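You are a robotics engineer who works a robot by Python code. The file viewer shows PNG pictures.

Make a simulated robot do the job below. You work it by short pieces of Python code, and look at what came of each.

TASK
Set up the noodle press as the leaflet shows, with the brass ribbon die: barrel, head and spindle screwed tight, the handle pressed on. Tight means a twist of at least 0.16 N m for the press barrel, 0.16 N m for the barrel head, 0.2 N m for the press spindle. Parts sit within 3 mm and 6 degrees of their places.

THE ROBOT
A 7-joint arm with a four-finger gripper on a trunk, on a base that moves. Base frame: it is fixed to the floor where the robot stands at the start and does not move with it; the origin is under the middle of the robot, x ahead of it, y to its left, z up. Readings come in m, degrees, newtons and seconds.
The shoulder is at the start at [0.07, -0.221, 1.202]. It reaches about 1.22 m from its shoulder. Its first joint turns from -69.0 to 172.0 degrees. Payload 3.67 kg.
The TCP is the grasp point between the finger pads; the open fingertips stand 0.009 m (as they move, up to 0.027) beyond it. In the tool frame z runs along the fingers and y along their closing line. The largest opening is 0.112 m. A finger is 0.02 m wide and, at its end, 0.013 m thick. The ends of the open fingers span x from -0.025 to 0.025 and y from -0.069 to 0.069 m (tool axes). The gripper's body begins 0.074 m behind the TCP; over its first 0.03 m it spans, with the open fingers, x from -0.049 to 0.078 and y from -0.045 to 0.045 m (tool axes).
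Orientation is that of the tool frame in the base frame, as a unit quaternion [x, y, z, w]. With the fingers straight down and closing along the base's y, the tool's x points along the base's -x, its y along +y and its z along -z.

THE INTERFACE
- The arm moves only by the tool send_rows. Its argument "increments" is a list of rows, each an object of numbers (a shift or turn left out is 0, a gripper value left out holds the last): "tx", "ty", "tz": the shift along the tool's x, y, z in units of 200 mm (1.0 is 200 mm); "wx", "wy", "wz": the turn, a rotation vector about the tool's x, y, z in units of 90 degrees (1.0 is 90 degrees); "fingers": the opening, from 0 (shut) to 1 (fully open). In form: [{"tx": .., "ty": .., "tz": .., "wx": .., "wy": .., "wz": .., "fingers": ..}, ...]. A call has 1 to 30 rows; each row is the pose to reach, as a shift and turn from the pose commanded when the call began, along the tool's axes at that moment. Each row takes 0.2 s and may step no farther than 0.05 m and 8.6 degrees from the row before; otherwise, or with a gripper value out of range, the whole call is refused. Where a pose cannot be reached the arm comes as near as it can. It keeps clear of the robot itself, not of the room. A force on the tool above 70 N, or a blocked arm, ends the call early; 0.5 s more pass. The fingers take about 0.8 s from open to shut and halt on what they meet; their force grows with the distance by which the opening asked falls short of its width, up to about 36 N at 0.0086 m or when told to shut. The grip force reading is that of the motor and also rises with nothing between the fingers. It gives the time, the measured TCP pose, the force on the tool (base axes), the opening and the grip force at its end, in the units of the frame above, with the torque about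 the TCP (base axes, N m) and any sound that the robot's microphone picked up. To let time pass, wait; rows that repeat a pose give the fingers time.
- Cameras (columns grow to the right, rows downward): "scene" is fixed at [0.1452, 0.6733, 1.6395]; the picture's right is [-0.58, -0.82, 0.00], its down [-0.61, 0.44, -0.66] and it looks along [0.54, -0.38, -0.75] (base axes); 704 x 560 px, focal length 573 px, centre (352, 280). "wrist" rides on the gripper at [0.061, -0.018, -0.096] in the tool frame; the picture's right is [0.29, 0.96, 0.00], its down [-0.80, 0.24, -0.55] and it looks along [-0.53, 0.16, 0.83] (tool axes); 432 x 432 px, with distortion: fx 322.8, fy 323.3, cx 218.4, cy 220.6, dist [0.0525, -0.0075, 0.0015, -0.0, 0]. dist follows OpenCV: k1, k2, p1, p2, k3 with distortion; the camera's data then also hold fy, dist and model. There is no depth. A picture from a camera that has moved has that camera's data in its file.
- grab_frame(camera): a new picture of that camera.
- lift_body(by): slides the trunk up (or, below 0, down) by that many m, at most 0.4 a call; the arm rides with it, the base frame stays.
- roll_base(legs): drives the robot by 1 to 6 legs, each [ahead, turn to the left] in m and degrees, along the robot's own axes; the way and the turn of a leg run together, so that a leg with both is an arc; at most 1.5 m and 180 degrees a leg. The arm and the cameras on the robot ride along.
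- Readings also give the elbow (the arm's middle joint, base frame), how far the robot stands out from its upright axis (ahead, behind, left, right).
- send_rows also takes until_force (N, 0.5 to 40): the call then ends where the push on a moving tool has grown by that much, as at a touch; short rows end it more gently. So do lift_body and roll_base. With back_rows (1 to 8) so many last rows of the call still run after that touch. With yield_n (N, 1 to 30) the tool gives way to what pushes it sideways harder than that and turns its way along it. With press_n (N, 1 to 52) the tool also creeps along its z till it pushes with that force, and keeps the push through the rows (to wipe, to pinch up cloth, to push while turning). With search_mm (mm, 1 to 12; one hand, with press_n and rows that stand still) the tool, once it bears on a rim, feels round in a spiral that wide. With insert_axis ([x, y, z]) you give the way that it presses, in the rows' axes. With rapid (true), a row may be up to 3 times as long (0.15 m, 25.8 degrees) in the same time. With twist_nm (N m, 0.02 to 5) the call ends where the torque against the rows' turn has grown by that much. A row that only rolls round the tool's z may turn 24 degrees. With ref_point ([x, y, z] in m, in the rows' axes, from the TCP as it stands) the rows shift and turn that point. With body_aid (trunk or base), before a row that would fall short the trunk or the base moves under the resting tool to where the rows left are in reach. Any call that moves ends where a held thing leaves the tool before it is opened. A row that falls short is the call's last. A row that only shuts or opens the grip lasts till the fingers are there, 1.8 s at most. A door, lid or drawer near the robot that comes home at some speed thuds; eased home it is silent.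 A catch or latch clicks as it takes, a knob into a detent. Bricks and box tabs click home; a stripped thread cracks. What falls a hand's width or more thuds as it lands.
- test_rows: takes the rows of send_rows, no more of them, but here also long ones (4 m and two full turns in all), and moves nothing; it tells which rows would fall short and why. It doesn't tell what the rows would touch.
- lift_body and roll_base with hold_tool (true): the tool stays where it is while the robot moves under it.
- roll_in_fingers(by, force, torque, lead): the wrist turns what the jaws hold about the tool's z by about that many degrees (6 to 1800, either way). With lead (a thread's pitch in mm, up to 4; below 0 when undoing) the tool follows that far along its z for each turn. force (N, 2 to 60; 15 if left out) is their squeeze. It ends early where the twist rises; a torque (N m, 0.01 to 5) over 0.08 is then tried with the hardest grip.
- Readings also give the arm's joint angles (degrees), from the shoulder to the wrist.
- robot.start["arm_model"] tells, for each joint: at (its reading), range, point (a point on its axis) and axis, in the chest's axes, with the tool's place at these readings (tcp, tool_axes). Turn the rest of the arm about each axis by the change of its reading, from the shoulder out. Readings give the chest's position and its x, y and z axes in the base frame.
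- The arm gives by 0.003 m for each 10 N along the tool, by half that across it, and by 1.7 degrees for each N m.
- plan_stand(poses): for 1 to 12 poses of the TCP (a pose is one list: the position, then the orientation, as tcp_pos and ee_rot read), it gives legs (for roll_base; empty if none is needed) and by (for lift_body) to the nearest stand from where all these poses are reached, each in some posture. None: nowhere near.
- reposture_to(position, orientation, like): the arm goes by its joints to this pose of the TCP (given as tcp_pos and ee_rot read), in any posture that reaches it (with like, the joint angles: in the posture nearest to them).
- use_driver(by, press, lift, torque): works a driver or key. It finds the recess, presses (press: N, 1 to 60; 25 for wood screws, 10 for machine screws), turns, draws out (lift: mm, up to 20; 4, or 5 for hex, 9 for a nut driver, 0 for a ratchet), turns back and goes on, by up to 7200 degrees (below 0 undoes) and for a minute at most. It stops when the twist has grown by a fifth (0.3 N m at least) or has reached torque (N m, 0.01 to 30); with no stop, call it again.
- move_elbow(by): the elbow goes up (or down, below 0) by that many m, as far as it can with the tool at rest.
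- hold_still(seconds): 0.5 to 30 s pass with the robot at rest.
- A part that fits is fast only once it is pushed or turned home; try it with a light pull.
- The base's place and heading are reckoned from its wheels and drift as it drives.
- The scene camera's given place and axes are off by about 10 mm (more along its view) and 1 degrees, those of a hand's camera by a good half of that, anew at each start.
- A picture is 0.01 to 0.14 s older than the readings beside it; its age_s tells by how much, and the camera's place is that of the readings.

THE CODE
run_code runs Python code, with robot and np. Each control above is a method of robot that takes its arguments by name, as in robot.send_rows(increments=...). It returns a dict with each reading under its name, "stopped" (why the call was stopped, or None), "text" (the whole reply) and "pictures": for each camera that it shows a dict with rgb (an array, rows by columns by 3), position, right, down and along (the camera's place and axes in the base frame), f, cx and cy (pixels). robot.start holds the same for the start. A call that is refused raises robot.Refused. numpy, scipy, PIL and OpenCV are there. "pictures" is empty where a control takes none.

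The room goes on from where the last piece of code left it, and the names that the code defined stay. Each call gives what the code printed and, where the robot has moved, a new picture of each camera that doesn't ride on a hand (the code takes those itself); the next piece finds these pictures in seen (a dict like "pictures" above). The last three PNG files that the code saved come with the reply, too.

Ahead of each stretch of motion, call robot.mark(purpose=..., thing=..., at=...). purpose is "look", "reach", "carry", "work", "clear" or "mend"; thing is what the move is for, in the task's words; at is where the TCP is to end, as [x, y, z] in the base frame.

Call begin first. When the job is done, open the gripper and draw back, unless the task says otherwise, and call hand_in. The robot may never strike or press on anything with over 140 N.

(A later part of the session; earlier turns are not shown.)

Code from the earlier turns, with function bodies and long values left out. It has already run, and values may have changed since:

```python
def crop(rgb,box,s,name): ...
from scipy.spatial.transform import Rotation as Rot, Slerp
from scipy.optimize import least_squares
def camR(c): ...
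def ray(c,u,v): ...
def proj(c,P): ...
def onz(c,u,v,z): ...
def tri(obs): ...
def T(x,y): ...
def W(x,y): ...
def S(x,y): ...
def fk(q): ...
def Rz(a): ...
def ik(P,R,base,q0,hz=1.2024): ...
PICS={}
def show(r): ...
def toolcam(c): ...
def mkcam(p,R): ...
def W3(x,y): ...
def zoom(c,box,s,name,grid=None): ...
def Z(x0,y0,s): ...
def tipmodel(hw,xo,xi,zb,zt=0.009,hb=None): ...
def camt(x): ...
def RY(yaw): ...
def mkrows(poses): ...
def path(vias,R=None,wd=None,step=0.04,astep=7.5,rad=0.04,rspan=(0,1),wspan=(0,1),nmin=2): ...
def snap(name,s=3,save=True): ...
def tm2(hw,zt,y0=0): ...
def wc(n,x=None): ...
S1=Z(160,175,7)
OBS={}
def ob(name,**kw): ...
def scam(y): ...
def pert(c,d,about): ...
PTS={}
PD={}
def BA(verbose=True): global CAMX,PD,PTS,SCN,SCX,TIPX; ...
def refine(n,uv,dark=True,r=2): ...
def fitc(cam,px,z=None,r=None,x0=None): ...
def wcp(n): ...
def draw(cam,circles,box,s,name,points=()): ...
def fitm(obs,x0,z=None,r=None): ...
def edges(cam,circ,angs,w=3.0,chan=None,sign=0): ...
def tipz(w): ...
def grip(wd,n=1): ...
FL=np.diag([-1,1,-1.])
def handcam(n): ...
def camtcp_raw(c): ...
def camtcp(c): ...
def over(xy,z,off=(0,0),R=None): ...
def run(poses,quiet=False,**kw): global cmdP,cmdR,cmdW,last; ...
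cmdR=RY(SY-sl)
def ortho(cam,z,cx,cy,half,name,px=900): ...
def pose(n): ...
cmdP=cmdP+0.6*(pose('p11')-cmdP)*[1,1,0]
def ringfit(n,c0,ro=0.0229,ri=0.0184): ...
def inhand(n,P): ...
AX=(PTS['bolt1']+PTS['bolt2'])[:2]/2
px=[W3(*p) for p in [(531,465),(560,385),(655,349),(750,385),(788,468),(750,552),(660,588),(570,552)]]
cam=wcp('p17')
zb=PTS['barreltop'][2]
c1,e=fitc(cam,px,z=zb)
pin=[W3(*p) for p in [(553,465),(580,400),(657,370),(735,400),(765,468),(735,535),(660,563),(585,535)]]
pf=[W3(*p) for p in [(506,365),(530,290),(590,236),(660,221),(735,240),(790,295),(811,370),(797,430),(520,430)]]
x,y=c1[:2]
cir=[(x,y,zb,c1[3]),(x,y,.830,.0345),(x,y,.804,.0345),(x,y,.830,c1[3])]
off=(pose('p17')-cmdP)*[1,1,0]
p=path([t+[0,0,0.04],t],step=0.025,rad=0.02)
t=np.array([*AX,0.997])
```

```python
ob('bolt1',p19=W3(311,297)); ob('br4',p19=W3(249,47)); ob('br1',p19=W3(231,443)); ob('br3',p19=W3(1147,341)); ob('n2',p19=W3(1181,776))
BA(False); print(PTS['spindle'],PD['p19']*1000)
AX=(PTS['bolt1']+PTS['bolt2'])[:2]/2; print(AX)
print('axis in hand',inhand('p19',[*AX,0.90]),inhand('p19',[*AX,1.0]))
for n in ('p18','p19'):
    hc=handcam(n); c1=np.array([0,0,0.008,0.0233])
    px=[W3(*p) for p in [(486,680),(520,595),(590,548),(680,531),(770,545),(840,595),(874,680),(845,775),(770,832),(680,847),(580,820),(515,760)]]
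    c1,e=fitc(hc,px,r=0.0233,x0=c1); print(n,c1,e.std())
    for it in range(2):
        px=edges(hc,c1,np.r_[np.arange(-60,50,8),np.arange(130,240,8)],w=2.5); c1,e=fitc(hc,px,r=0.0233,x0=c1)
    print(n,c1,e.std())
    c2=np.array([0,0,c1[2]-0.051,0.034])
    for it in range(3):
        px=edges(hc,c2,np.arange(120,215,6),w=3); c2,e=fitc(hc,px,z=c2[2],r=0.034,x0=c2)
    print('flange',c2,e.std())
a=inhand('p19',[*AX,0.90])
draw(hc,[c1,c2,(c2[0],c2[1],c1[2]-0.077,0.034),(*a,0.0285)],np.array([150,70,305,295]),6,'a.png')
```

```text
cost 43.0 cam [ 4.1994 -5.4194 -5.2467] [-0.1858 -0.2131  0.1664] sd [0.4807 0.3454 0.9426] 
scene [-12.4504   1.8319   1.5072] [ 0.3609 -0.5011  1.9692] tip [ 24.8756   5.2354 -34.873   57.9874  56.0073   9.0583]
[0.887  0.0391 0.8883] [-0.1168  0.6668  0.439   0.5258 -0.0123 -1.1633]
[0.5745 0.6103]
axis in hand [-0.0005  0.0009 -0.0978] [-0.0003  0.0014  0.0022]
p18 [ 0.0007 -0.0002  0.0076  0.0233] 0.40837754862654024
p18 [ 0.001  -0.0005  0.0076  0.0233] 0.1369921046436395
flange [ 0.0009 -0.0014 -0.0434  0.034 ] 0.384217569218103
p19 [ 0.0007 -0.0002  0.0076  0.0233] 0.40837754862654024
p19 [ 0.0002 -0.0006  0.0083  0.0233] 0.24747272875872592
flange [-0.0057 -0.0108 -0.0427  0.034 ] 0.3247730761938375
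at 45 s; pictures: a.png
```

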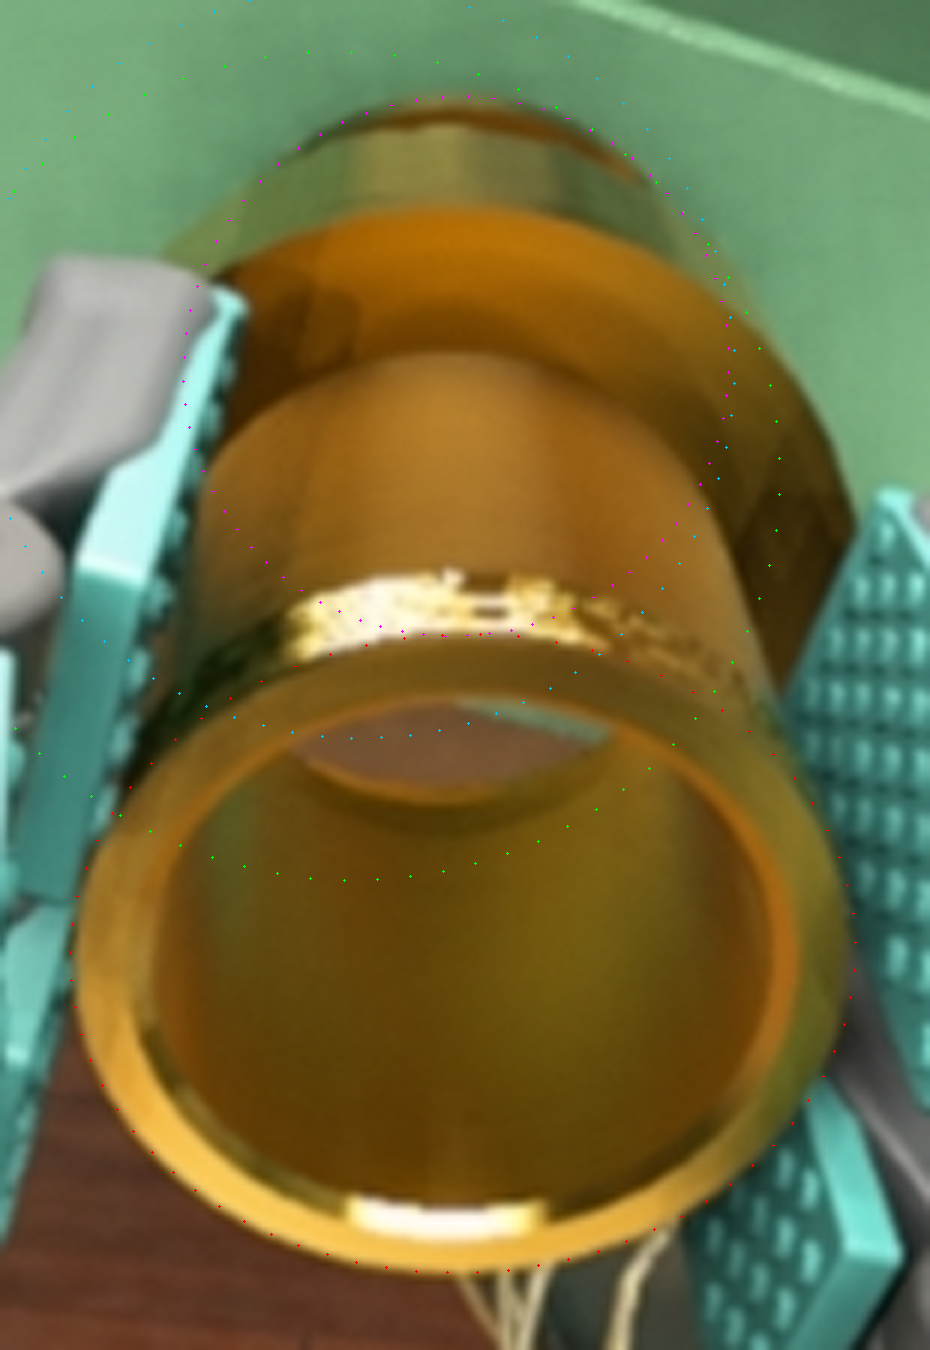

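```python
Q=Z(150,70,6)
pf=[Q(*p) for p in [(225,272),(300,230),(370,211),(440,206),(520,216),(600,240),(680,280),(770,355),(825,440),(855,520)]]
print(fitc(hc,pf,z=-0.0435,r=0.034,x0=[0,0]),fitc(hc,pf,z=-0.0435,x0=[0,0]))
pt=[Q(*p) for p in [(210,465),(280,400),(360,362),(450,351),(540,366),(620,405),(690,475)]]
print(fitc(hc,pt,z=-0.0435,r=0.0233,x0=[0,0]))
pb=[Q(*p) for p in [(165,250),(240,188),(310,148),(390,128),(460,124),(540,140),(610,168),(690,230),(750,315)]]
print(fitc(hc,pb,z=-0.0695,r=0.034,x0=[0,0]),fitc(hc,pb,z=-0.0695,x0=[0,0]))
ptop=[Q(*p) for p in [(75,960),(120,800),(210,710),(320,655),(440,636),(570,652),(680,700),(790,800),(850,950),(815,1090),(700,1205),(580,1255),(440,1273),(300,1245),(180,1175),(100,1080)]]
print(fitc(hc,ptop,z=0.0076,x0=[0,0]))
print(Rot.from_matrix(cmdR.T@camtcp(PICS['p19'])[1]).as_rotvec()*57.3)
cam=wcp('p19'); 
for p in [(620,40),(846,118),(623,28),(848,104),(1115,116)]: print(onz(cam,*W3(*p),0.8097),onz(cam,*W3(*p),0.82))
```

```text
(array([ 0.0023, -0.0006, -0.0435,  0.034 ]), array([-0.31,  0.22,  0.31,  0.22, -0.05, -0.23, -0.25, -0.07, -0.03,  0.28])) (array([ 0.0027, -0.0006, -0.0435,  0.0344]), array([-0.4 ,  0.17,  0.31,  0.24, -0.  , -0.18, -0.2 , -0.06, -0.07,  0.18]))
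(array([ 0.0018, -0.0005, -0.0435,  0.0233]), array([ 0.04, -0.  ,  0.07, -0.04, -0.09, -0.03,  0.11]))
(array([ 0.0025, -0.001 , -0.0695,  0.034 ]), array([-0.47, -0.39,  0.12,  0.25,  0.41,  0.22,  0.19, -0.17, -0.61])) (array([ 0.0002, -0.0014, -0.0695,  0.0319]), array([ 0.12, -0.22,  0.04,  0.  ,  0.11, -0.05,  0.04, -0.03, -0.  ]))
(array([ 0.0008, -0.0006,  0.0076,  0.0233]), array([-0.3 ,  0.13,  0.25,  0.37,  0.21, -0.07, -0.39, -0.52,  0.06,  0.3 ,  0.22, -0.01,  0.11, -0.08, -0.24, -0.04]))
[-0.3333 -0.0996 -0.1856]
[0.6232 0.6483 0.8097] [0.6236 0.6482 0.82  ]
[0.6334 0.5886 0.8097] [0.6334 0.5907 0.82  ]
[0.6258 0.6486 0.8097] [0.6261 0.6485 0.82  ]
[0.6362 0.5898 0.8097] [0.6361 0.5918 0.82  ]
[0.6629 0.5263 0.8097] [0.6619 0.5305 0.82  ]
at 45 s; pictures: none, as the robot has not moved
```

```python
d=cmdR@FL@np.array([-0.0015,0.0016,0]); p0_=cmdP.copy()
r=run([(p0_+d*k+[0,0,-dz],cmdR,None) for k,dz in ((0.7,0.005),(1,0.010),(1,0.015),(1,0.020),(1,0.024))],until_force=6)
c=snap('p20')
```

```text
{'t': 46.7, 'stopped': None, 'tcp_pos': [0.5754, 0.6095, 0.9734], 'ee_rot': [0.997, 0.08, 0.0, 0.003], 'contact_force': [0.2, -0.8, -5.5], 'torque': [-0.03, -0.01, 0.02], 'grip_width': 0.0456, 'grip_force': 35.6, 'joint angles': [121.0, 15.6, 38.8, 86.4, -50.5, -57.0, -93.2]}
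["joints allow a turn about the tool's z of: [230.0, -90.0]"]
cmd [0.5764 0.6093 0.973 ]
p20 camtcp [0.5754 0.6096 0.9731] read [0.5754 0.6095 0.9734] cmd [0.5764 0.6093 0.973 ]
at 47 s; pictures: scene, p20.png
```

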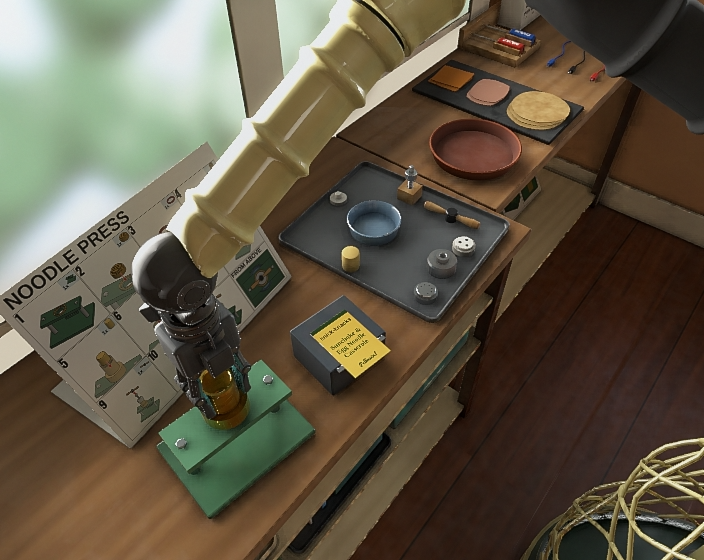

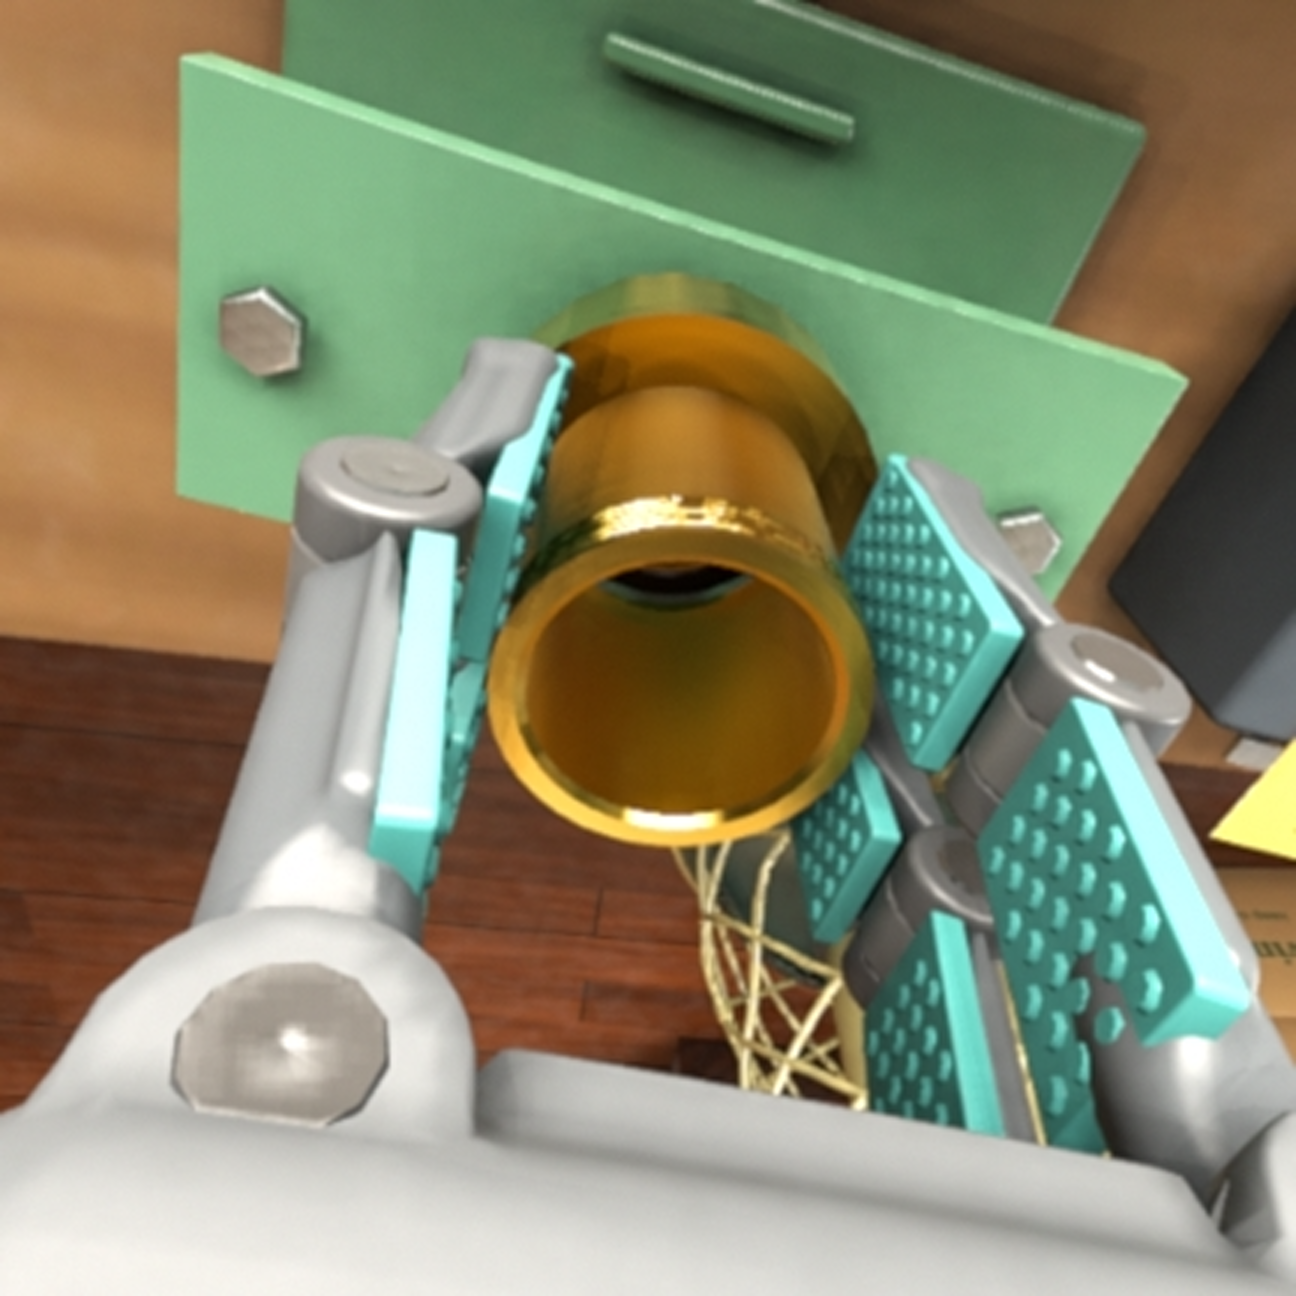

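```python
ob('bolt1',p20=W3(258,336)); ob('br4',p20=W3(181,61)); ob('br1',p20=W3(176,493)); ob('br3',p20=W3(1188,381)); ob('n2',p20=W3(1210,835))
ob('base4',p19=W3(1115,116),p20=W3(1146,130),p1=S1(70,443)); ob('stopL',p19=W3(621,40),p20=W3(606,46)); ob('stopR',p19=W3(846,116),p20=W3(852,130))
def locate(n,names=('bolt1','bolt2','br1','br2','br3','br4','base1','base2','base4')):
    # translation of this view from the known stand points (orientation from the readings, lightly free)
    base=wc(n); p=camtcp(PICS[n])[0]; ks=[k for k in names if k in OBS and n in OBS[k] and k in PTS]
    uv=np.array([OBS[k][n] for k in ks]); P=np.array([PTS[k] for k in ks])
    s=least_squares(lambda d:np.r_[(proj(pert(base,d,p),P)-uv).ravel()/0.5,d/np.array([.001]*3+[.002]*3)],np.zeros(6),x_scale=0.001)
    PD[n]=s.x; print(n,'dev',(s.x[:3]*1000).round(1),np.degrees(s.x[3:]).round(2),'res',np.abs(s.fun[:-6]).max().round(1)/2,'pose',pose(n))
locate('p20')
a=inhand('p20',[*AX,0.90]); print(a); dd=a[:2]-[0.0012,-0.0007]; print(dd)
d=cmdR@FL@np.array([*np.clip(dd,-0.001,0.001),0]); p0_=cmdP.copy()
r=run([(p0_+d+[0,0,-dz],cmdR,None) for dz in (0.001,0.003,0.005,0.007,0.009,0.011,0.013)],until_force=9)
c=snap('p21')
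```

```text
p20 dev [0.4 0.3 0.8] [ 0.01 -0.03 -0.02] res 0.75 pose [0.5757 0.6099 0.9739]
[ 0.001  -0.0011 -0.0739]
[-0.0002 -0.0004]
{'t': 48.0, 'stopped': "stopped in row 4: the force on the tool changed by as much as was asked; the commanded pose now lies on the row's line, as far along as the tool got", 'tcp_pos': [0.5747, 0.6101, 0.9705], 'ee_rot': [0.997, 0.08, 0.0, 0.002], 'contact_force': [-1.0, 3.5, -7.6], 'torque': [0.04, 0.02, 0.0], 'grip_width': 0.0447, 'grip_force': 33.9, 'joint angles': [120.8, 15.6, 38.7, 86.4, -50.6, -56.6, -93.1]}
["joints allow a turn about the tool's z of: [230.0, -90.0]", "stopped in row 4: the force on the tool changed by as much as was asked; the commanded pose now lies on the row's line, as far along as the tool got"]
cmd [0.5765 0.6096 0.9705]
p21 camtcp [0.5748 0.6105 0.9703] read [0.5747 0.6101 0.9705] cmd [0.5765 0.6096 0.9705]
at 48 s; pictures: scene, p21.png
```

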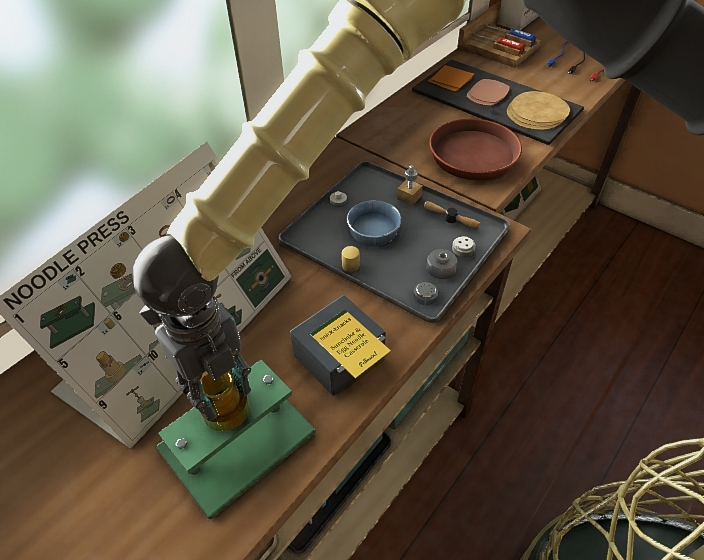

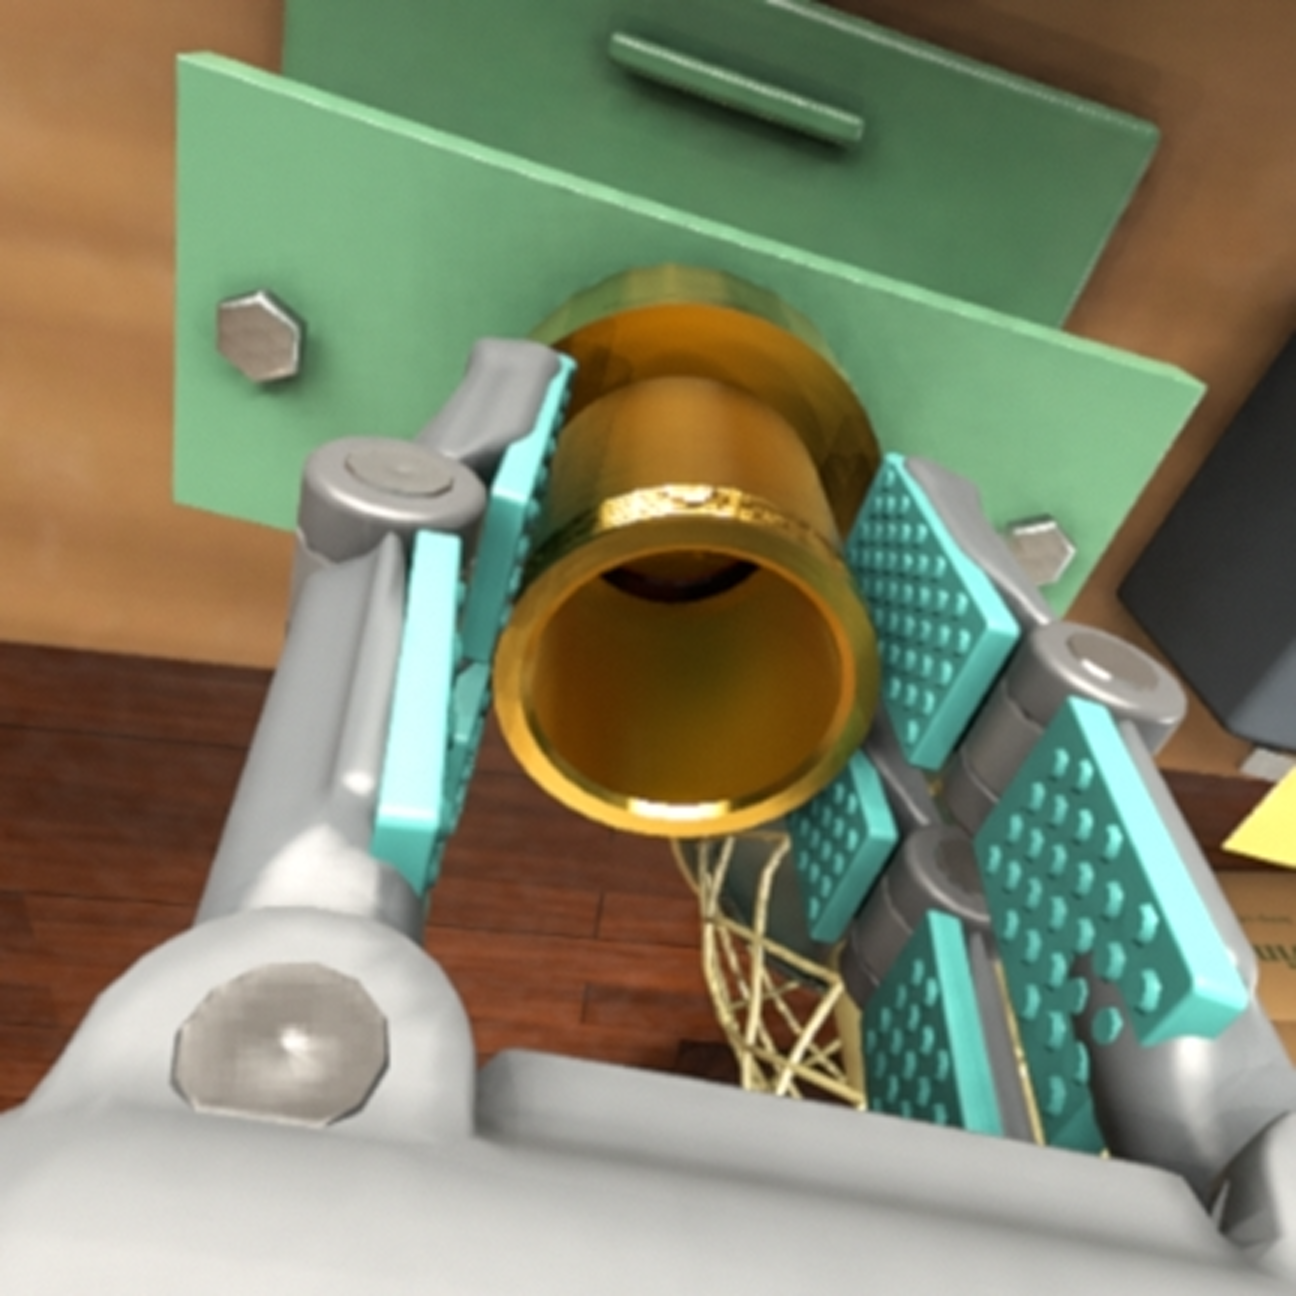

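```python
ob('bolt1',p21=W3(257,342)); ob('br4',p21=W3(177,60)); ob('br1',p21=W3(173,500)); ob('br3',p21=W3(1206,385)); ob('base4',p21=W3(1159,131))
PICS['p21']['loaded']=True; locate('p21')
def topfit(n,c0,r=0.0233):
    cam=wcp(n); c1=np.array([*c0,r]); yaw=np.degrees(np.arctan2(*(-camtcp(PICS[n])[1][[1,0],0])))
    for it in range(3):
        px=edges(cam,c1,yaw+np.r_[np.arange(-60,50,8),np.arange(130,240,8)],w=3); c1,e=fitc(cam,px,r=r,x0=c1)
    print(n,c1,e.std()); return c1
topfit('p21',[*AX,0.978]); print(AX)
robot.mark(purpose='work',thing='press barrel',at=[*AX,0.966])
last=robot.roll_in_fingers(by=1440,force=20,torque=0.27,lead=2); show(last)
cmdP=np.array(last['tcp_pos']); cmdR=Rot.from_quat(last['ee_rot']).as_matrix()
c=snap('p22')
```

```text
p21 dev [ 0.7 -0.  -0.4] [-0.03 -0.04 -0.13] res 0.8 pose [0.5748 0.6108 0.9699]
p21 [0.5756 0.6113 0.9772 0.0233] 0.20408650899803948
[0.5745 0.6103]
{'t': 114.7, 'stopped': None, 'tcp_pos': [0.5735, 0.6101, 0.9677], 'ee_rot': [0.188, 0.982, 0.002, -0.001], 'contact_force': [-0.6, -0.5, 0.5], 'torque': [0.02, 0.03, 0.01], 'grip_width': 0.0667, 'grip_force': 0.0, 'joint angles': [131.0, -9.2, 6.5, 86.7, 1.8, -43.4, 83.2]}
['mean force: [-0.19, -0.06, 0.07]', 'fingers rolled: 1110.0', 'strokes: 7']
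p22 camtcp [0.5734 0.6101 0.9675] read [0.5735 0.6101 0.9677] cmd [0.5735 0.6101 0.9677]
at 115 s; pictures: scene, p22.png
```

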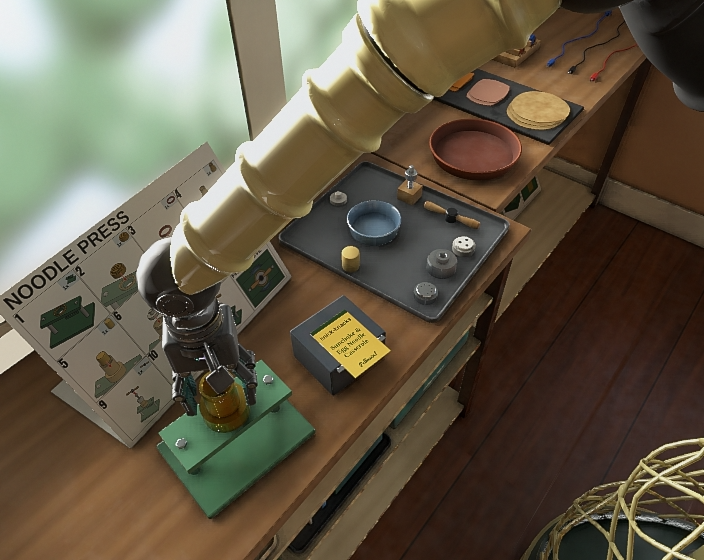

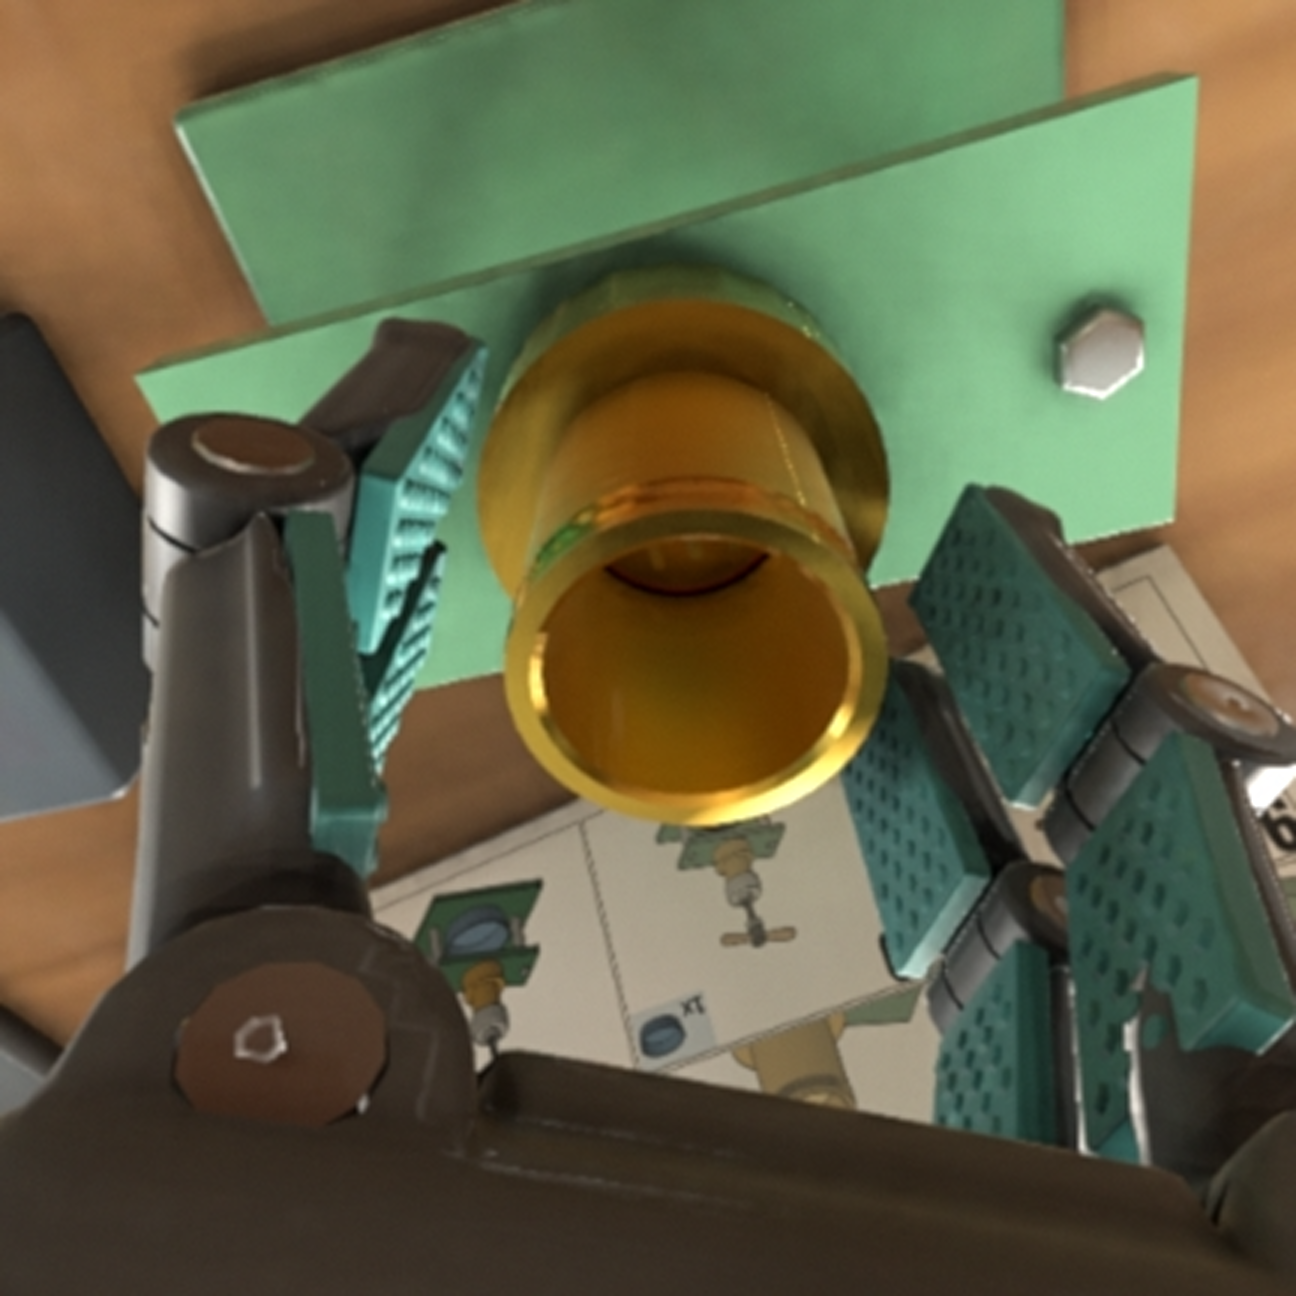

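```python
print(last['text']); print({k:v for k,v in last.items() if k not in ('text','pictures')})
ob('bolt1',p22=W3(1103,357)); ob('br2',p22=W3(135,376)); ob('br1',p22=W3(1198,77)); ob('br4',p22=W3(1174,521)); ob('base2',p22=W3(179,123))
locate('p22'); topfit('p22',[*AX,0.973])
s=robot.grab_frame(camera='scene')['pictures']['scene']; SCN2=dict(SCN); SCN2['rgb']=s['rgb']
draw(SCN2,[(*AX,0.8955,0.034),(*AX,0.922,0.034),(*AX,0.973,0.0233)],np.array([150,350,320,520]),7,'a.png',points=[PTS[k] for k in ('br1','br2','br3','br4','base1','base2')])
```

```text
t: 114.7
tcp_pos: [0.5735, 0.6101, 0.9677]
ee_rot: [0.188, 0.982, 0.002, -0.001]
contact_force: [-0.6, -0.5, 0.5]
mean force: [-0.19, -0.06, 0.07]
torque: [0.02, 0.03, 0.01]
grip_width: 0.0667
grip_force: 0.0
joint angles: [131.0, -9.2, 6.5, 86.7, 1.8, -43.4, 83.2]
elbow: [0.4028, 0.2911, 1.5116]
trunk travel left (down, up): [-0.65, 0.19]
robot x, y, heading: [-0.0024, 0.0001, 51.6]
stands out: [0.895, 0.28, 0.3, 0.3]
chest position: [0.0004, -0.0004, 1.203]
chest axes: [[0.6218, 0.7832, -0.0003], [-0.7832, 0.6218, 0.0006], [0.0007, -0.0001, 1.0]]
fingers rolled: 1110.0
strokes: 7
{'stopped': None, 't': 114.7, 'tcp_pos': [0.5735, 0.6101, 0.9677], 'ee_rot': [0.188, 0.982, 0.002, -0.001], 'contact_force': [-0.6, -0.5, 0.5], 'mean force': [-0.19, -0.06, 0.07], 'torque': [0.02, 0.03, 0.01], 'grip_width': 0.0667, 'grip_force': 0.0, 'joint angles': [131.0, -9.2, 6.5, 86.7, 1.8, -43.4, 83.2], 'elbow': [0.4028, 0.2911, 1.5116], 'trunk travel left (down, up)': [-0.65, 0.19], 'robot x, y, heading': [-0.0024, 0.0001, 51.6], 'stands out': [0.895, 0.28, 0.3, 0.3], 'chest position': [0.0004, -0.0004, 1.203], 'chest axes': [[0.6218, 0.7832, -0.0003], [-0.7832, 0.6218, 0.0006], [0.0007, -0.0001, 1.0]], 'fingers rolled': 1110.0, 'strokes':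 7}
p22 dev [ 0.7 -0.5 -0.4] [-0.03  0.08 -0.07] res 0.65 pose [0.5741 0.6096 0.9671]
p22 [0.5712 0.6102 0.9774 0.0233] 0.3060519891606721
at 115 s; pictures: a.png
```

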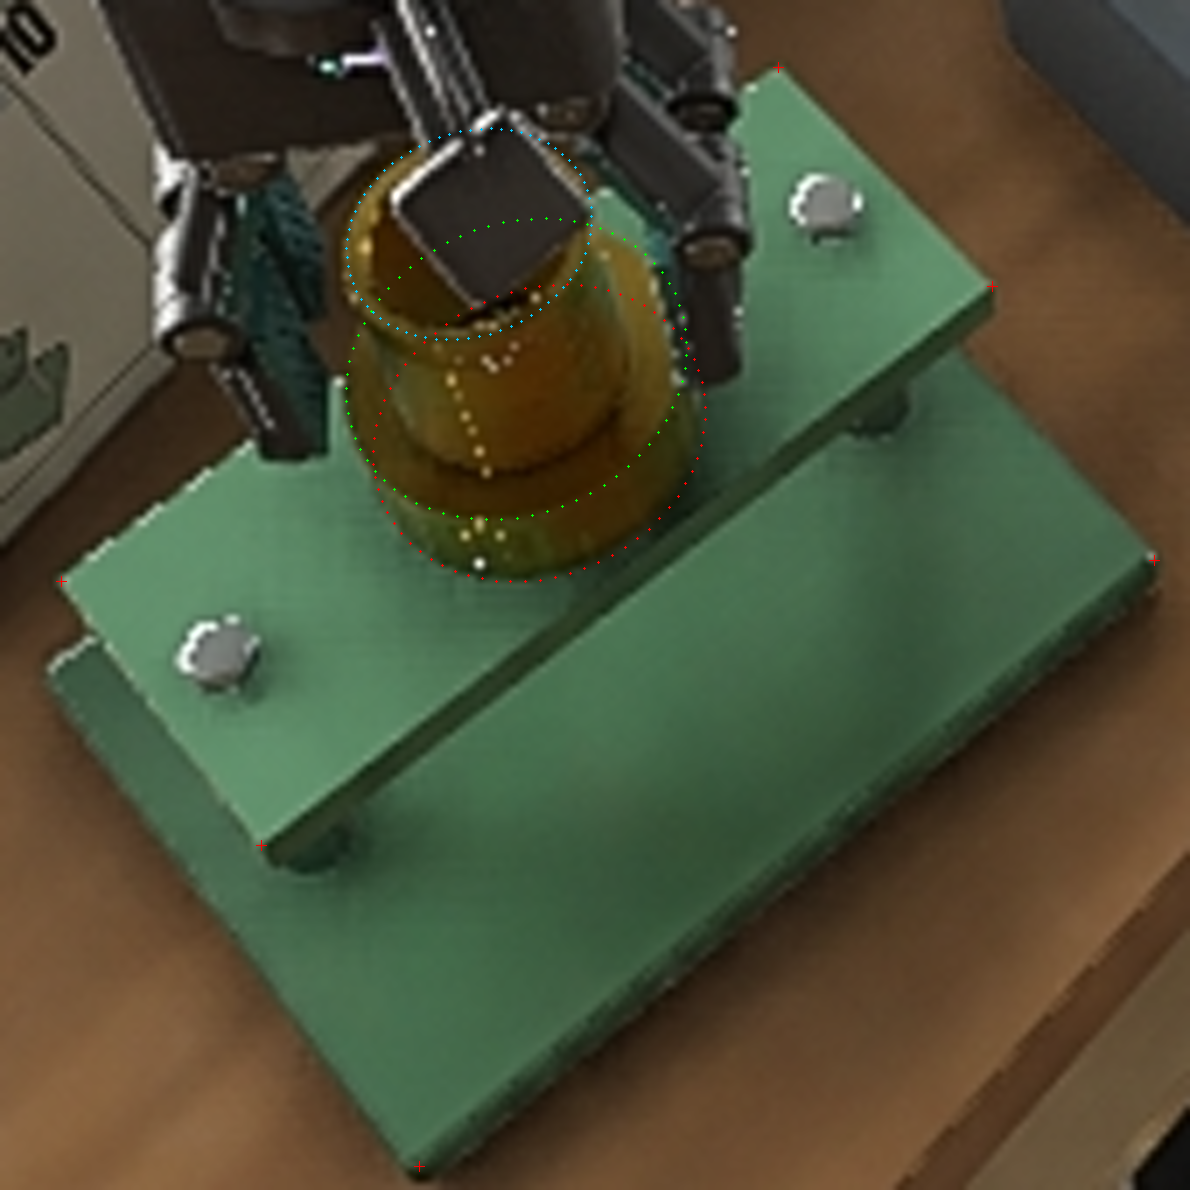

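```python
p22t=[W3(*p) for p in [(504,660),(530,580),(600,523),(690,508),(790,523),(860,580),(889,660),(860,750),(790,808),(695,826),(600,805),(530,740)]]
c1,e=fitc(wcp('p22'),p22t,r=0.0233,x0=[*AX,0.973]); print(c1,e)
c1=topfit('p22',c1[:3])
def zfit(n,px,r=None,xy=None,z0=0.97):
    cam=wcp(n); xy=AX if xy is None else xy
    def f(x):
        P=np.array([onz(cam,u,v,x[0]) for u,v in px]); return (np.hypot(*(P[:,:2]-xy).T)-(x[1] if r is None else r))*1000
    s=least_squares(f,[z0,0.023],x_scale=0.001); return s.x,s.fun.std()
print(zfit('p22',p22t))
p21t=[W3(*p) for p in [(494,675),(525,585),(595,533),(685,514),(780,532),(850,590),(879,675),(850,760),(780,818),(685,837),(590,815),(520,750)]]
print(zfit('p21',p21t),fitc(wcp('p21'),p21t,r=0.0233,x0=[*AX,0.973])[0])
draw(wcp('p22'),[c1,(*AX,0.974,0.0233),(*AX,0.923,0.034),(*AX,0.897,0.034)],np.array([150,70,305,295]),6,'a.png')
```

```text
[0.5729 0.611  0.9728 0.0233] [-0.04  0.53  0.6  -0.31 -0.06 -0.38 -0.27  0.1   0.62  0.08 -0.17 -0.78]
p22 [0.5738 0.6108 0.9718 0.0233] 0.14143353165904832
(array([0.9705, 0.0239]), np.float64(0.5935611316932168))
(array([0.9751, 0.0237]), np.float64(0.41158411680094087)) [0.5756 0.6111 0.9769 0.0233]
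at 115 s; pictures: a.png
```

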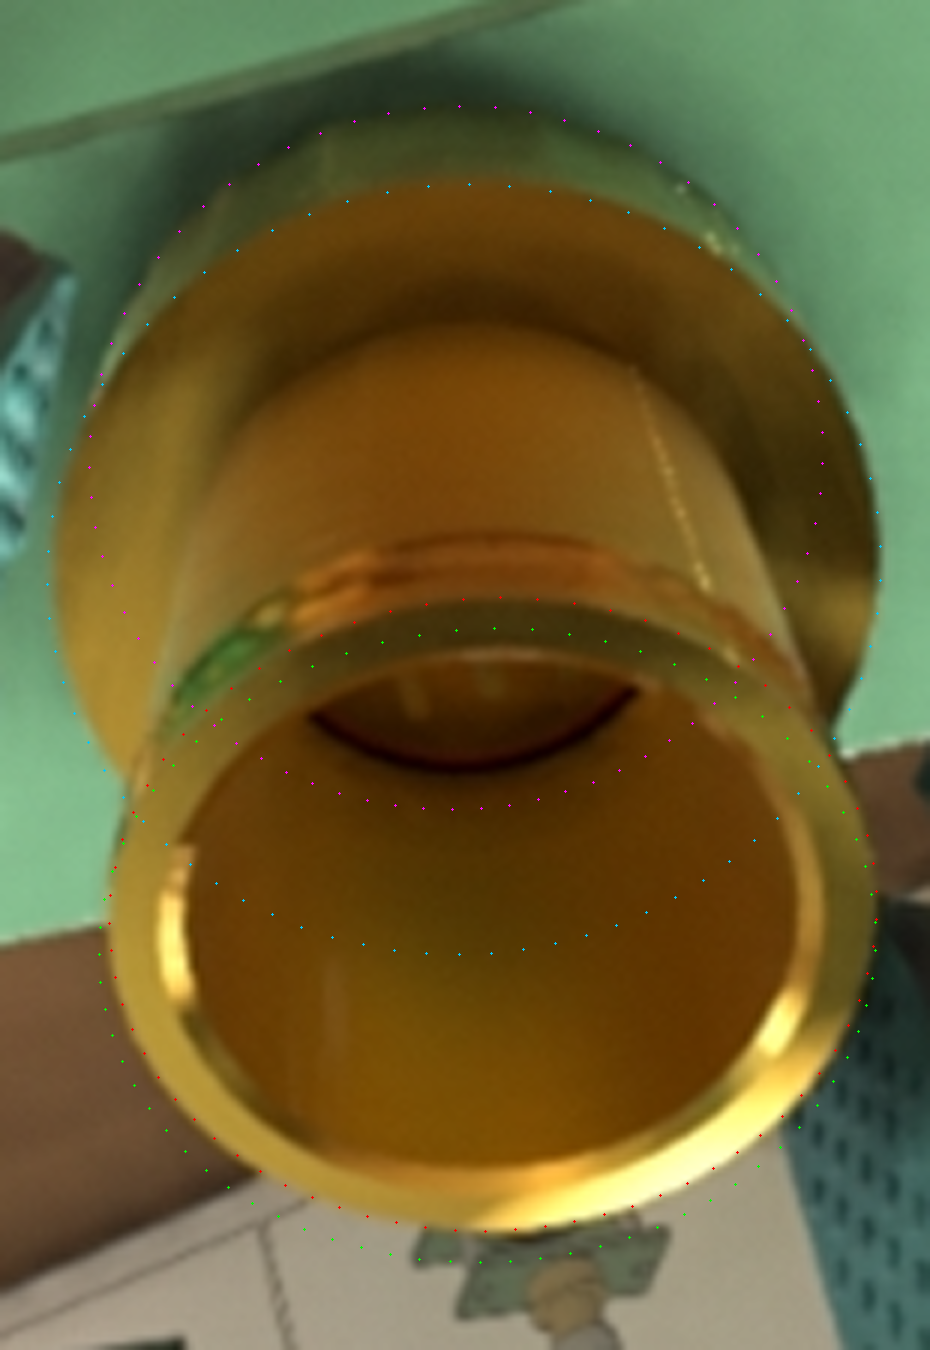

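```python
last=robot.roll_in_fingers(by=720,force=20,torque=0.27,lead=1.5); show(last)
cmdP=np.array(last['tcp_pos']); cmdR=Rot.from_quat(last['ee_rot']).as_matrix()
c=snap('p23')
```

```text
{'t': 138.6, 'stopped': 'the twist at the wrist rose to the torque asked for', 'tcp_pos': [0.5731, 0.6102, 0.9667], 'ee_rot': [0.8, -0.6, -0.001, -0.001], 'contact_force': [-0.4, -0.5, -0.2], 'torque': [0.0, -0.02, 0.01], 'grip_width': 0.0663, 'grip_force': 0.1, 'joint angles': [121.3, 14.5, 37.0, 86.4, -49.0, -55.0, -11.0]}
['mean force: [-0.1, -0.26, 0.15]', 'fingers rolled: 92.0', 'strokes: 3', 'stopped: the twist at the wrist rose to the torque asked for']
p23 camtcp [0.5732 0.611  0.9663] read [0.5731 0.6102 0.9667] cmd [0.5731 0.6102 0.9667]
at 139 s; pictures: scene, p23.png
```

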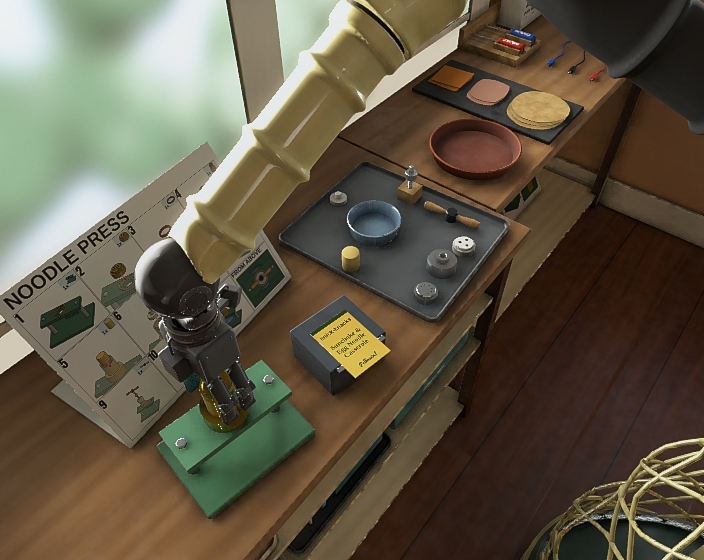

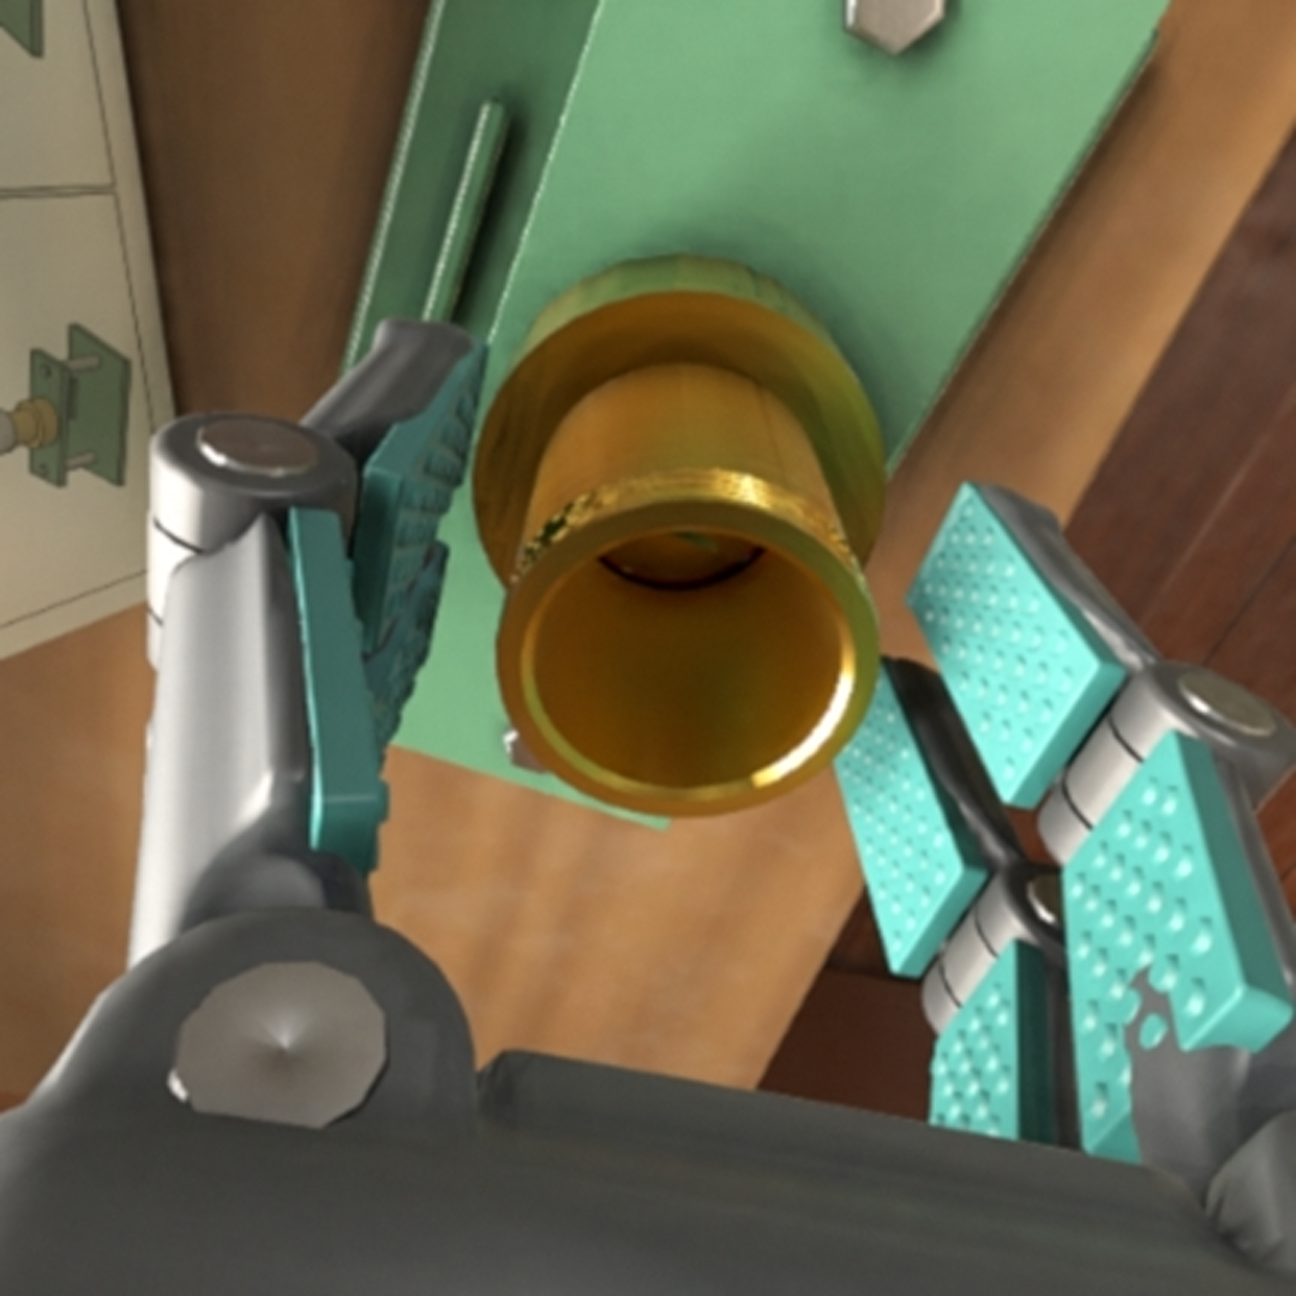

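```python
cmdR=RY(106.2)
robot.mark(purpose='clear',thing='press barrel',at=[*AX,1.02])
DO=PTS['dough'].copy(); print(DO)
t=np.array([DO[0],DO[1],0.90])
p=path([cmdP+[0,0,0.075],t+[-0.01,0.02,0.09],t],RY(75),0.052,rad=0.04,rspan=(0.1,0.9),wspan=(0.2,1))
k=next(i for i,q in enumerate(p) if q[0][2]>1.02)
robot.mark(purpose='reach',thing='dough',at=[DO[0],DO[1],0.864])
run(p)
c=snap('p24')
```

```text
[0.7827 0.2607 0.8452]
{'t': 142.3, 'stopped': None, 'tcp_pos': [0.7822, 0.2612, 0.8986], 'ee_rot': [-0.61, 0.792, 0.001, 0.002], 'contact_force': [1.2, 0.4, 0.0], 'torque': [-0.01, -0.02, -0.03], 'grip_width': 0.0524, 'grip_force': 0.1, 'joint angles': [135.7, 43.1, 10.1, 105.2, -60.3, -43.9, 2.4]}
["joints allow a turn about the tool's z of: [270.0, -180.0]"]
cmd [0.7827 0.2607 0.9   ]
p24 camtcp [0.7825 0.2619 0.8987] read [0.7822 0.2612 0.8986] cmd [0.7827 0.2607 0.9   ]
at 142 s; pictures: scene, p24.png
```

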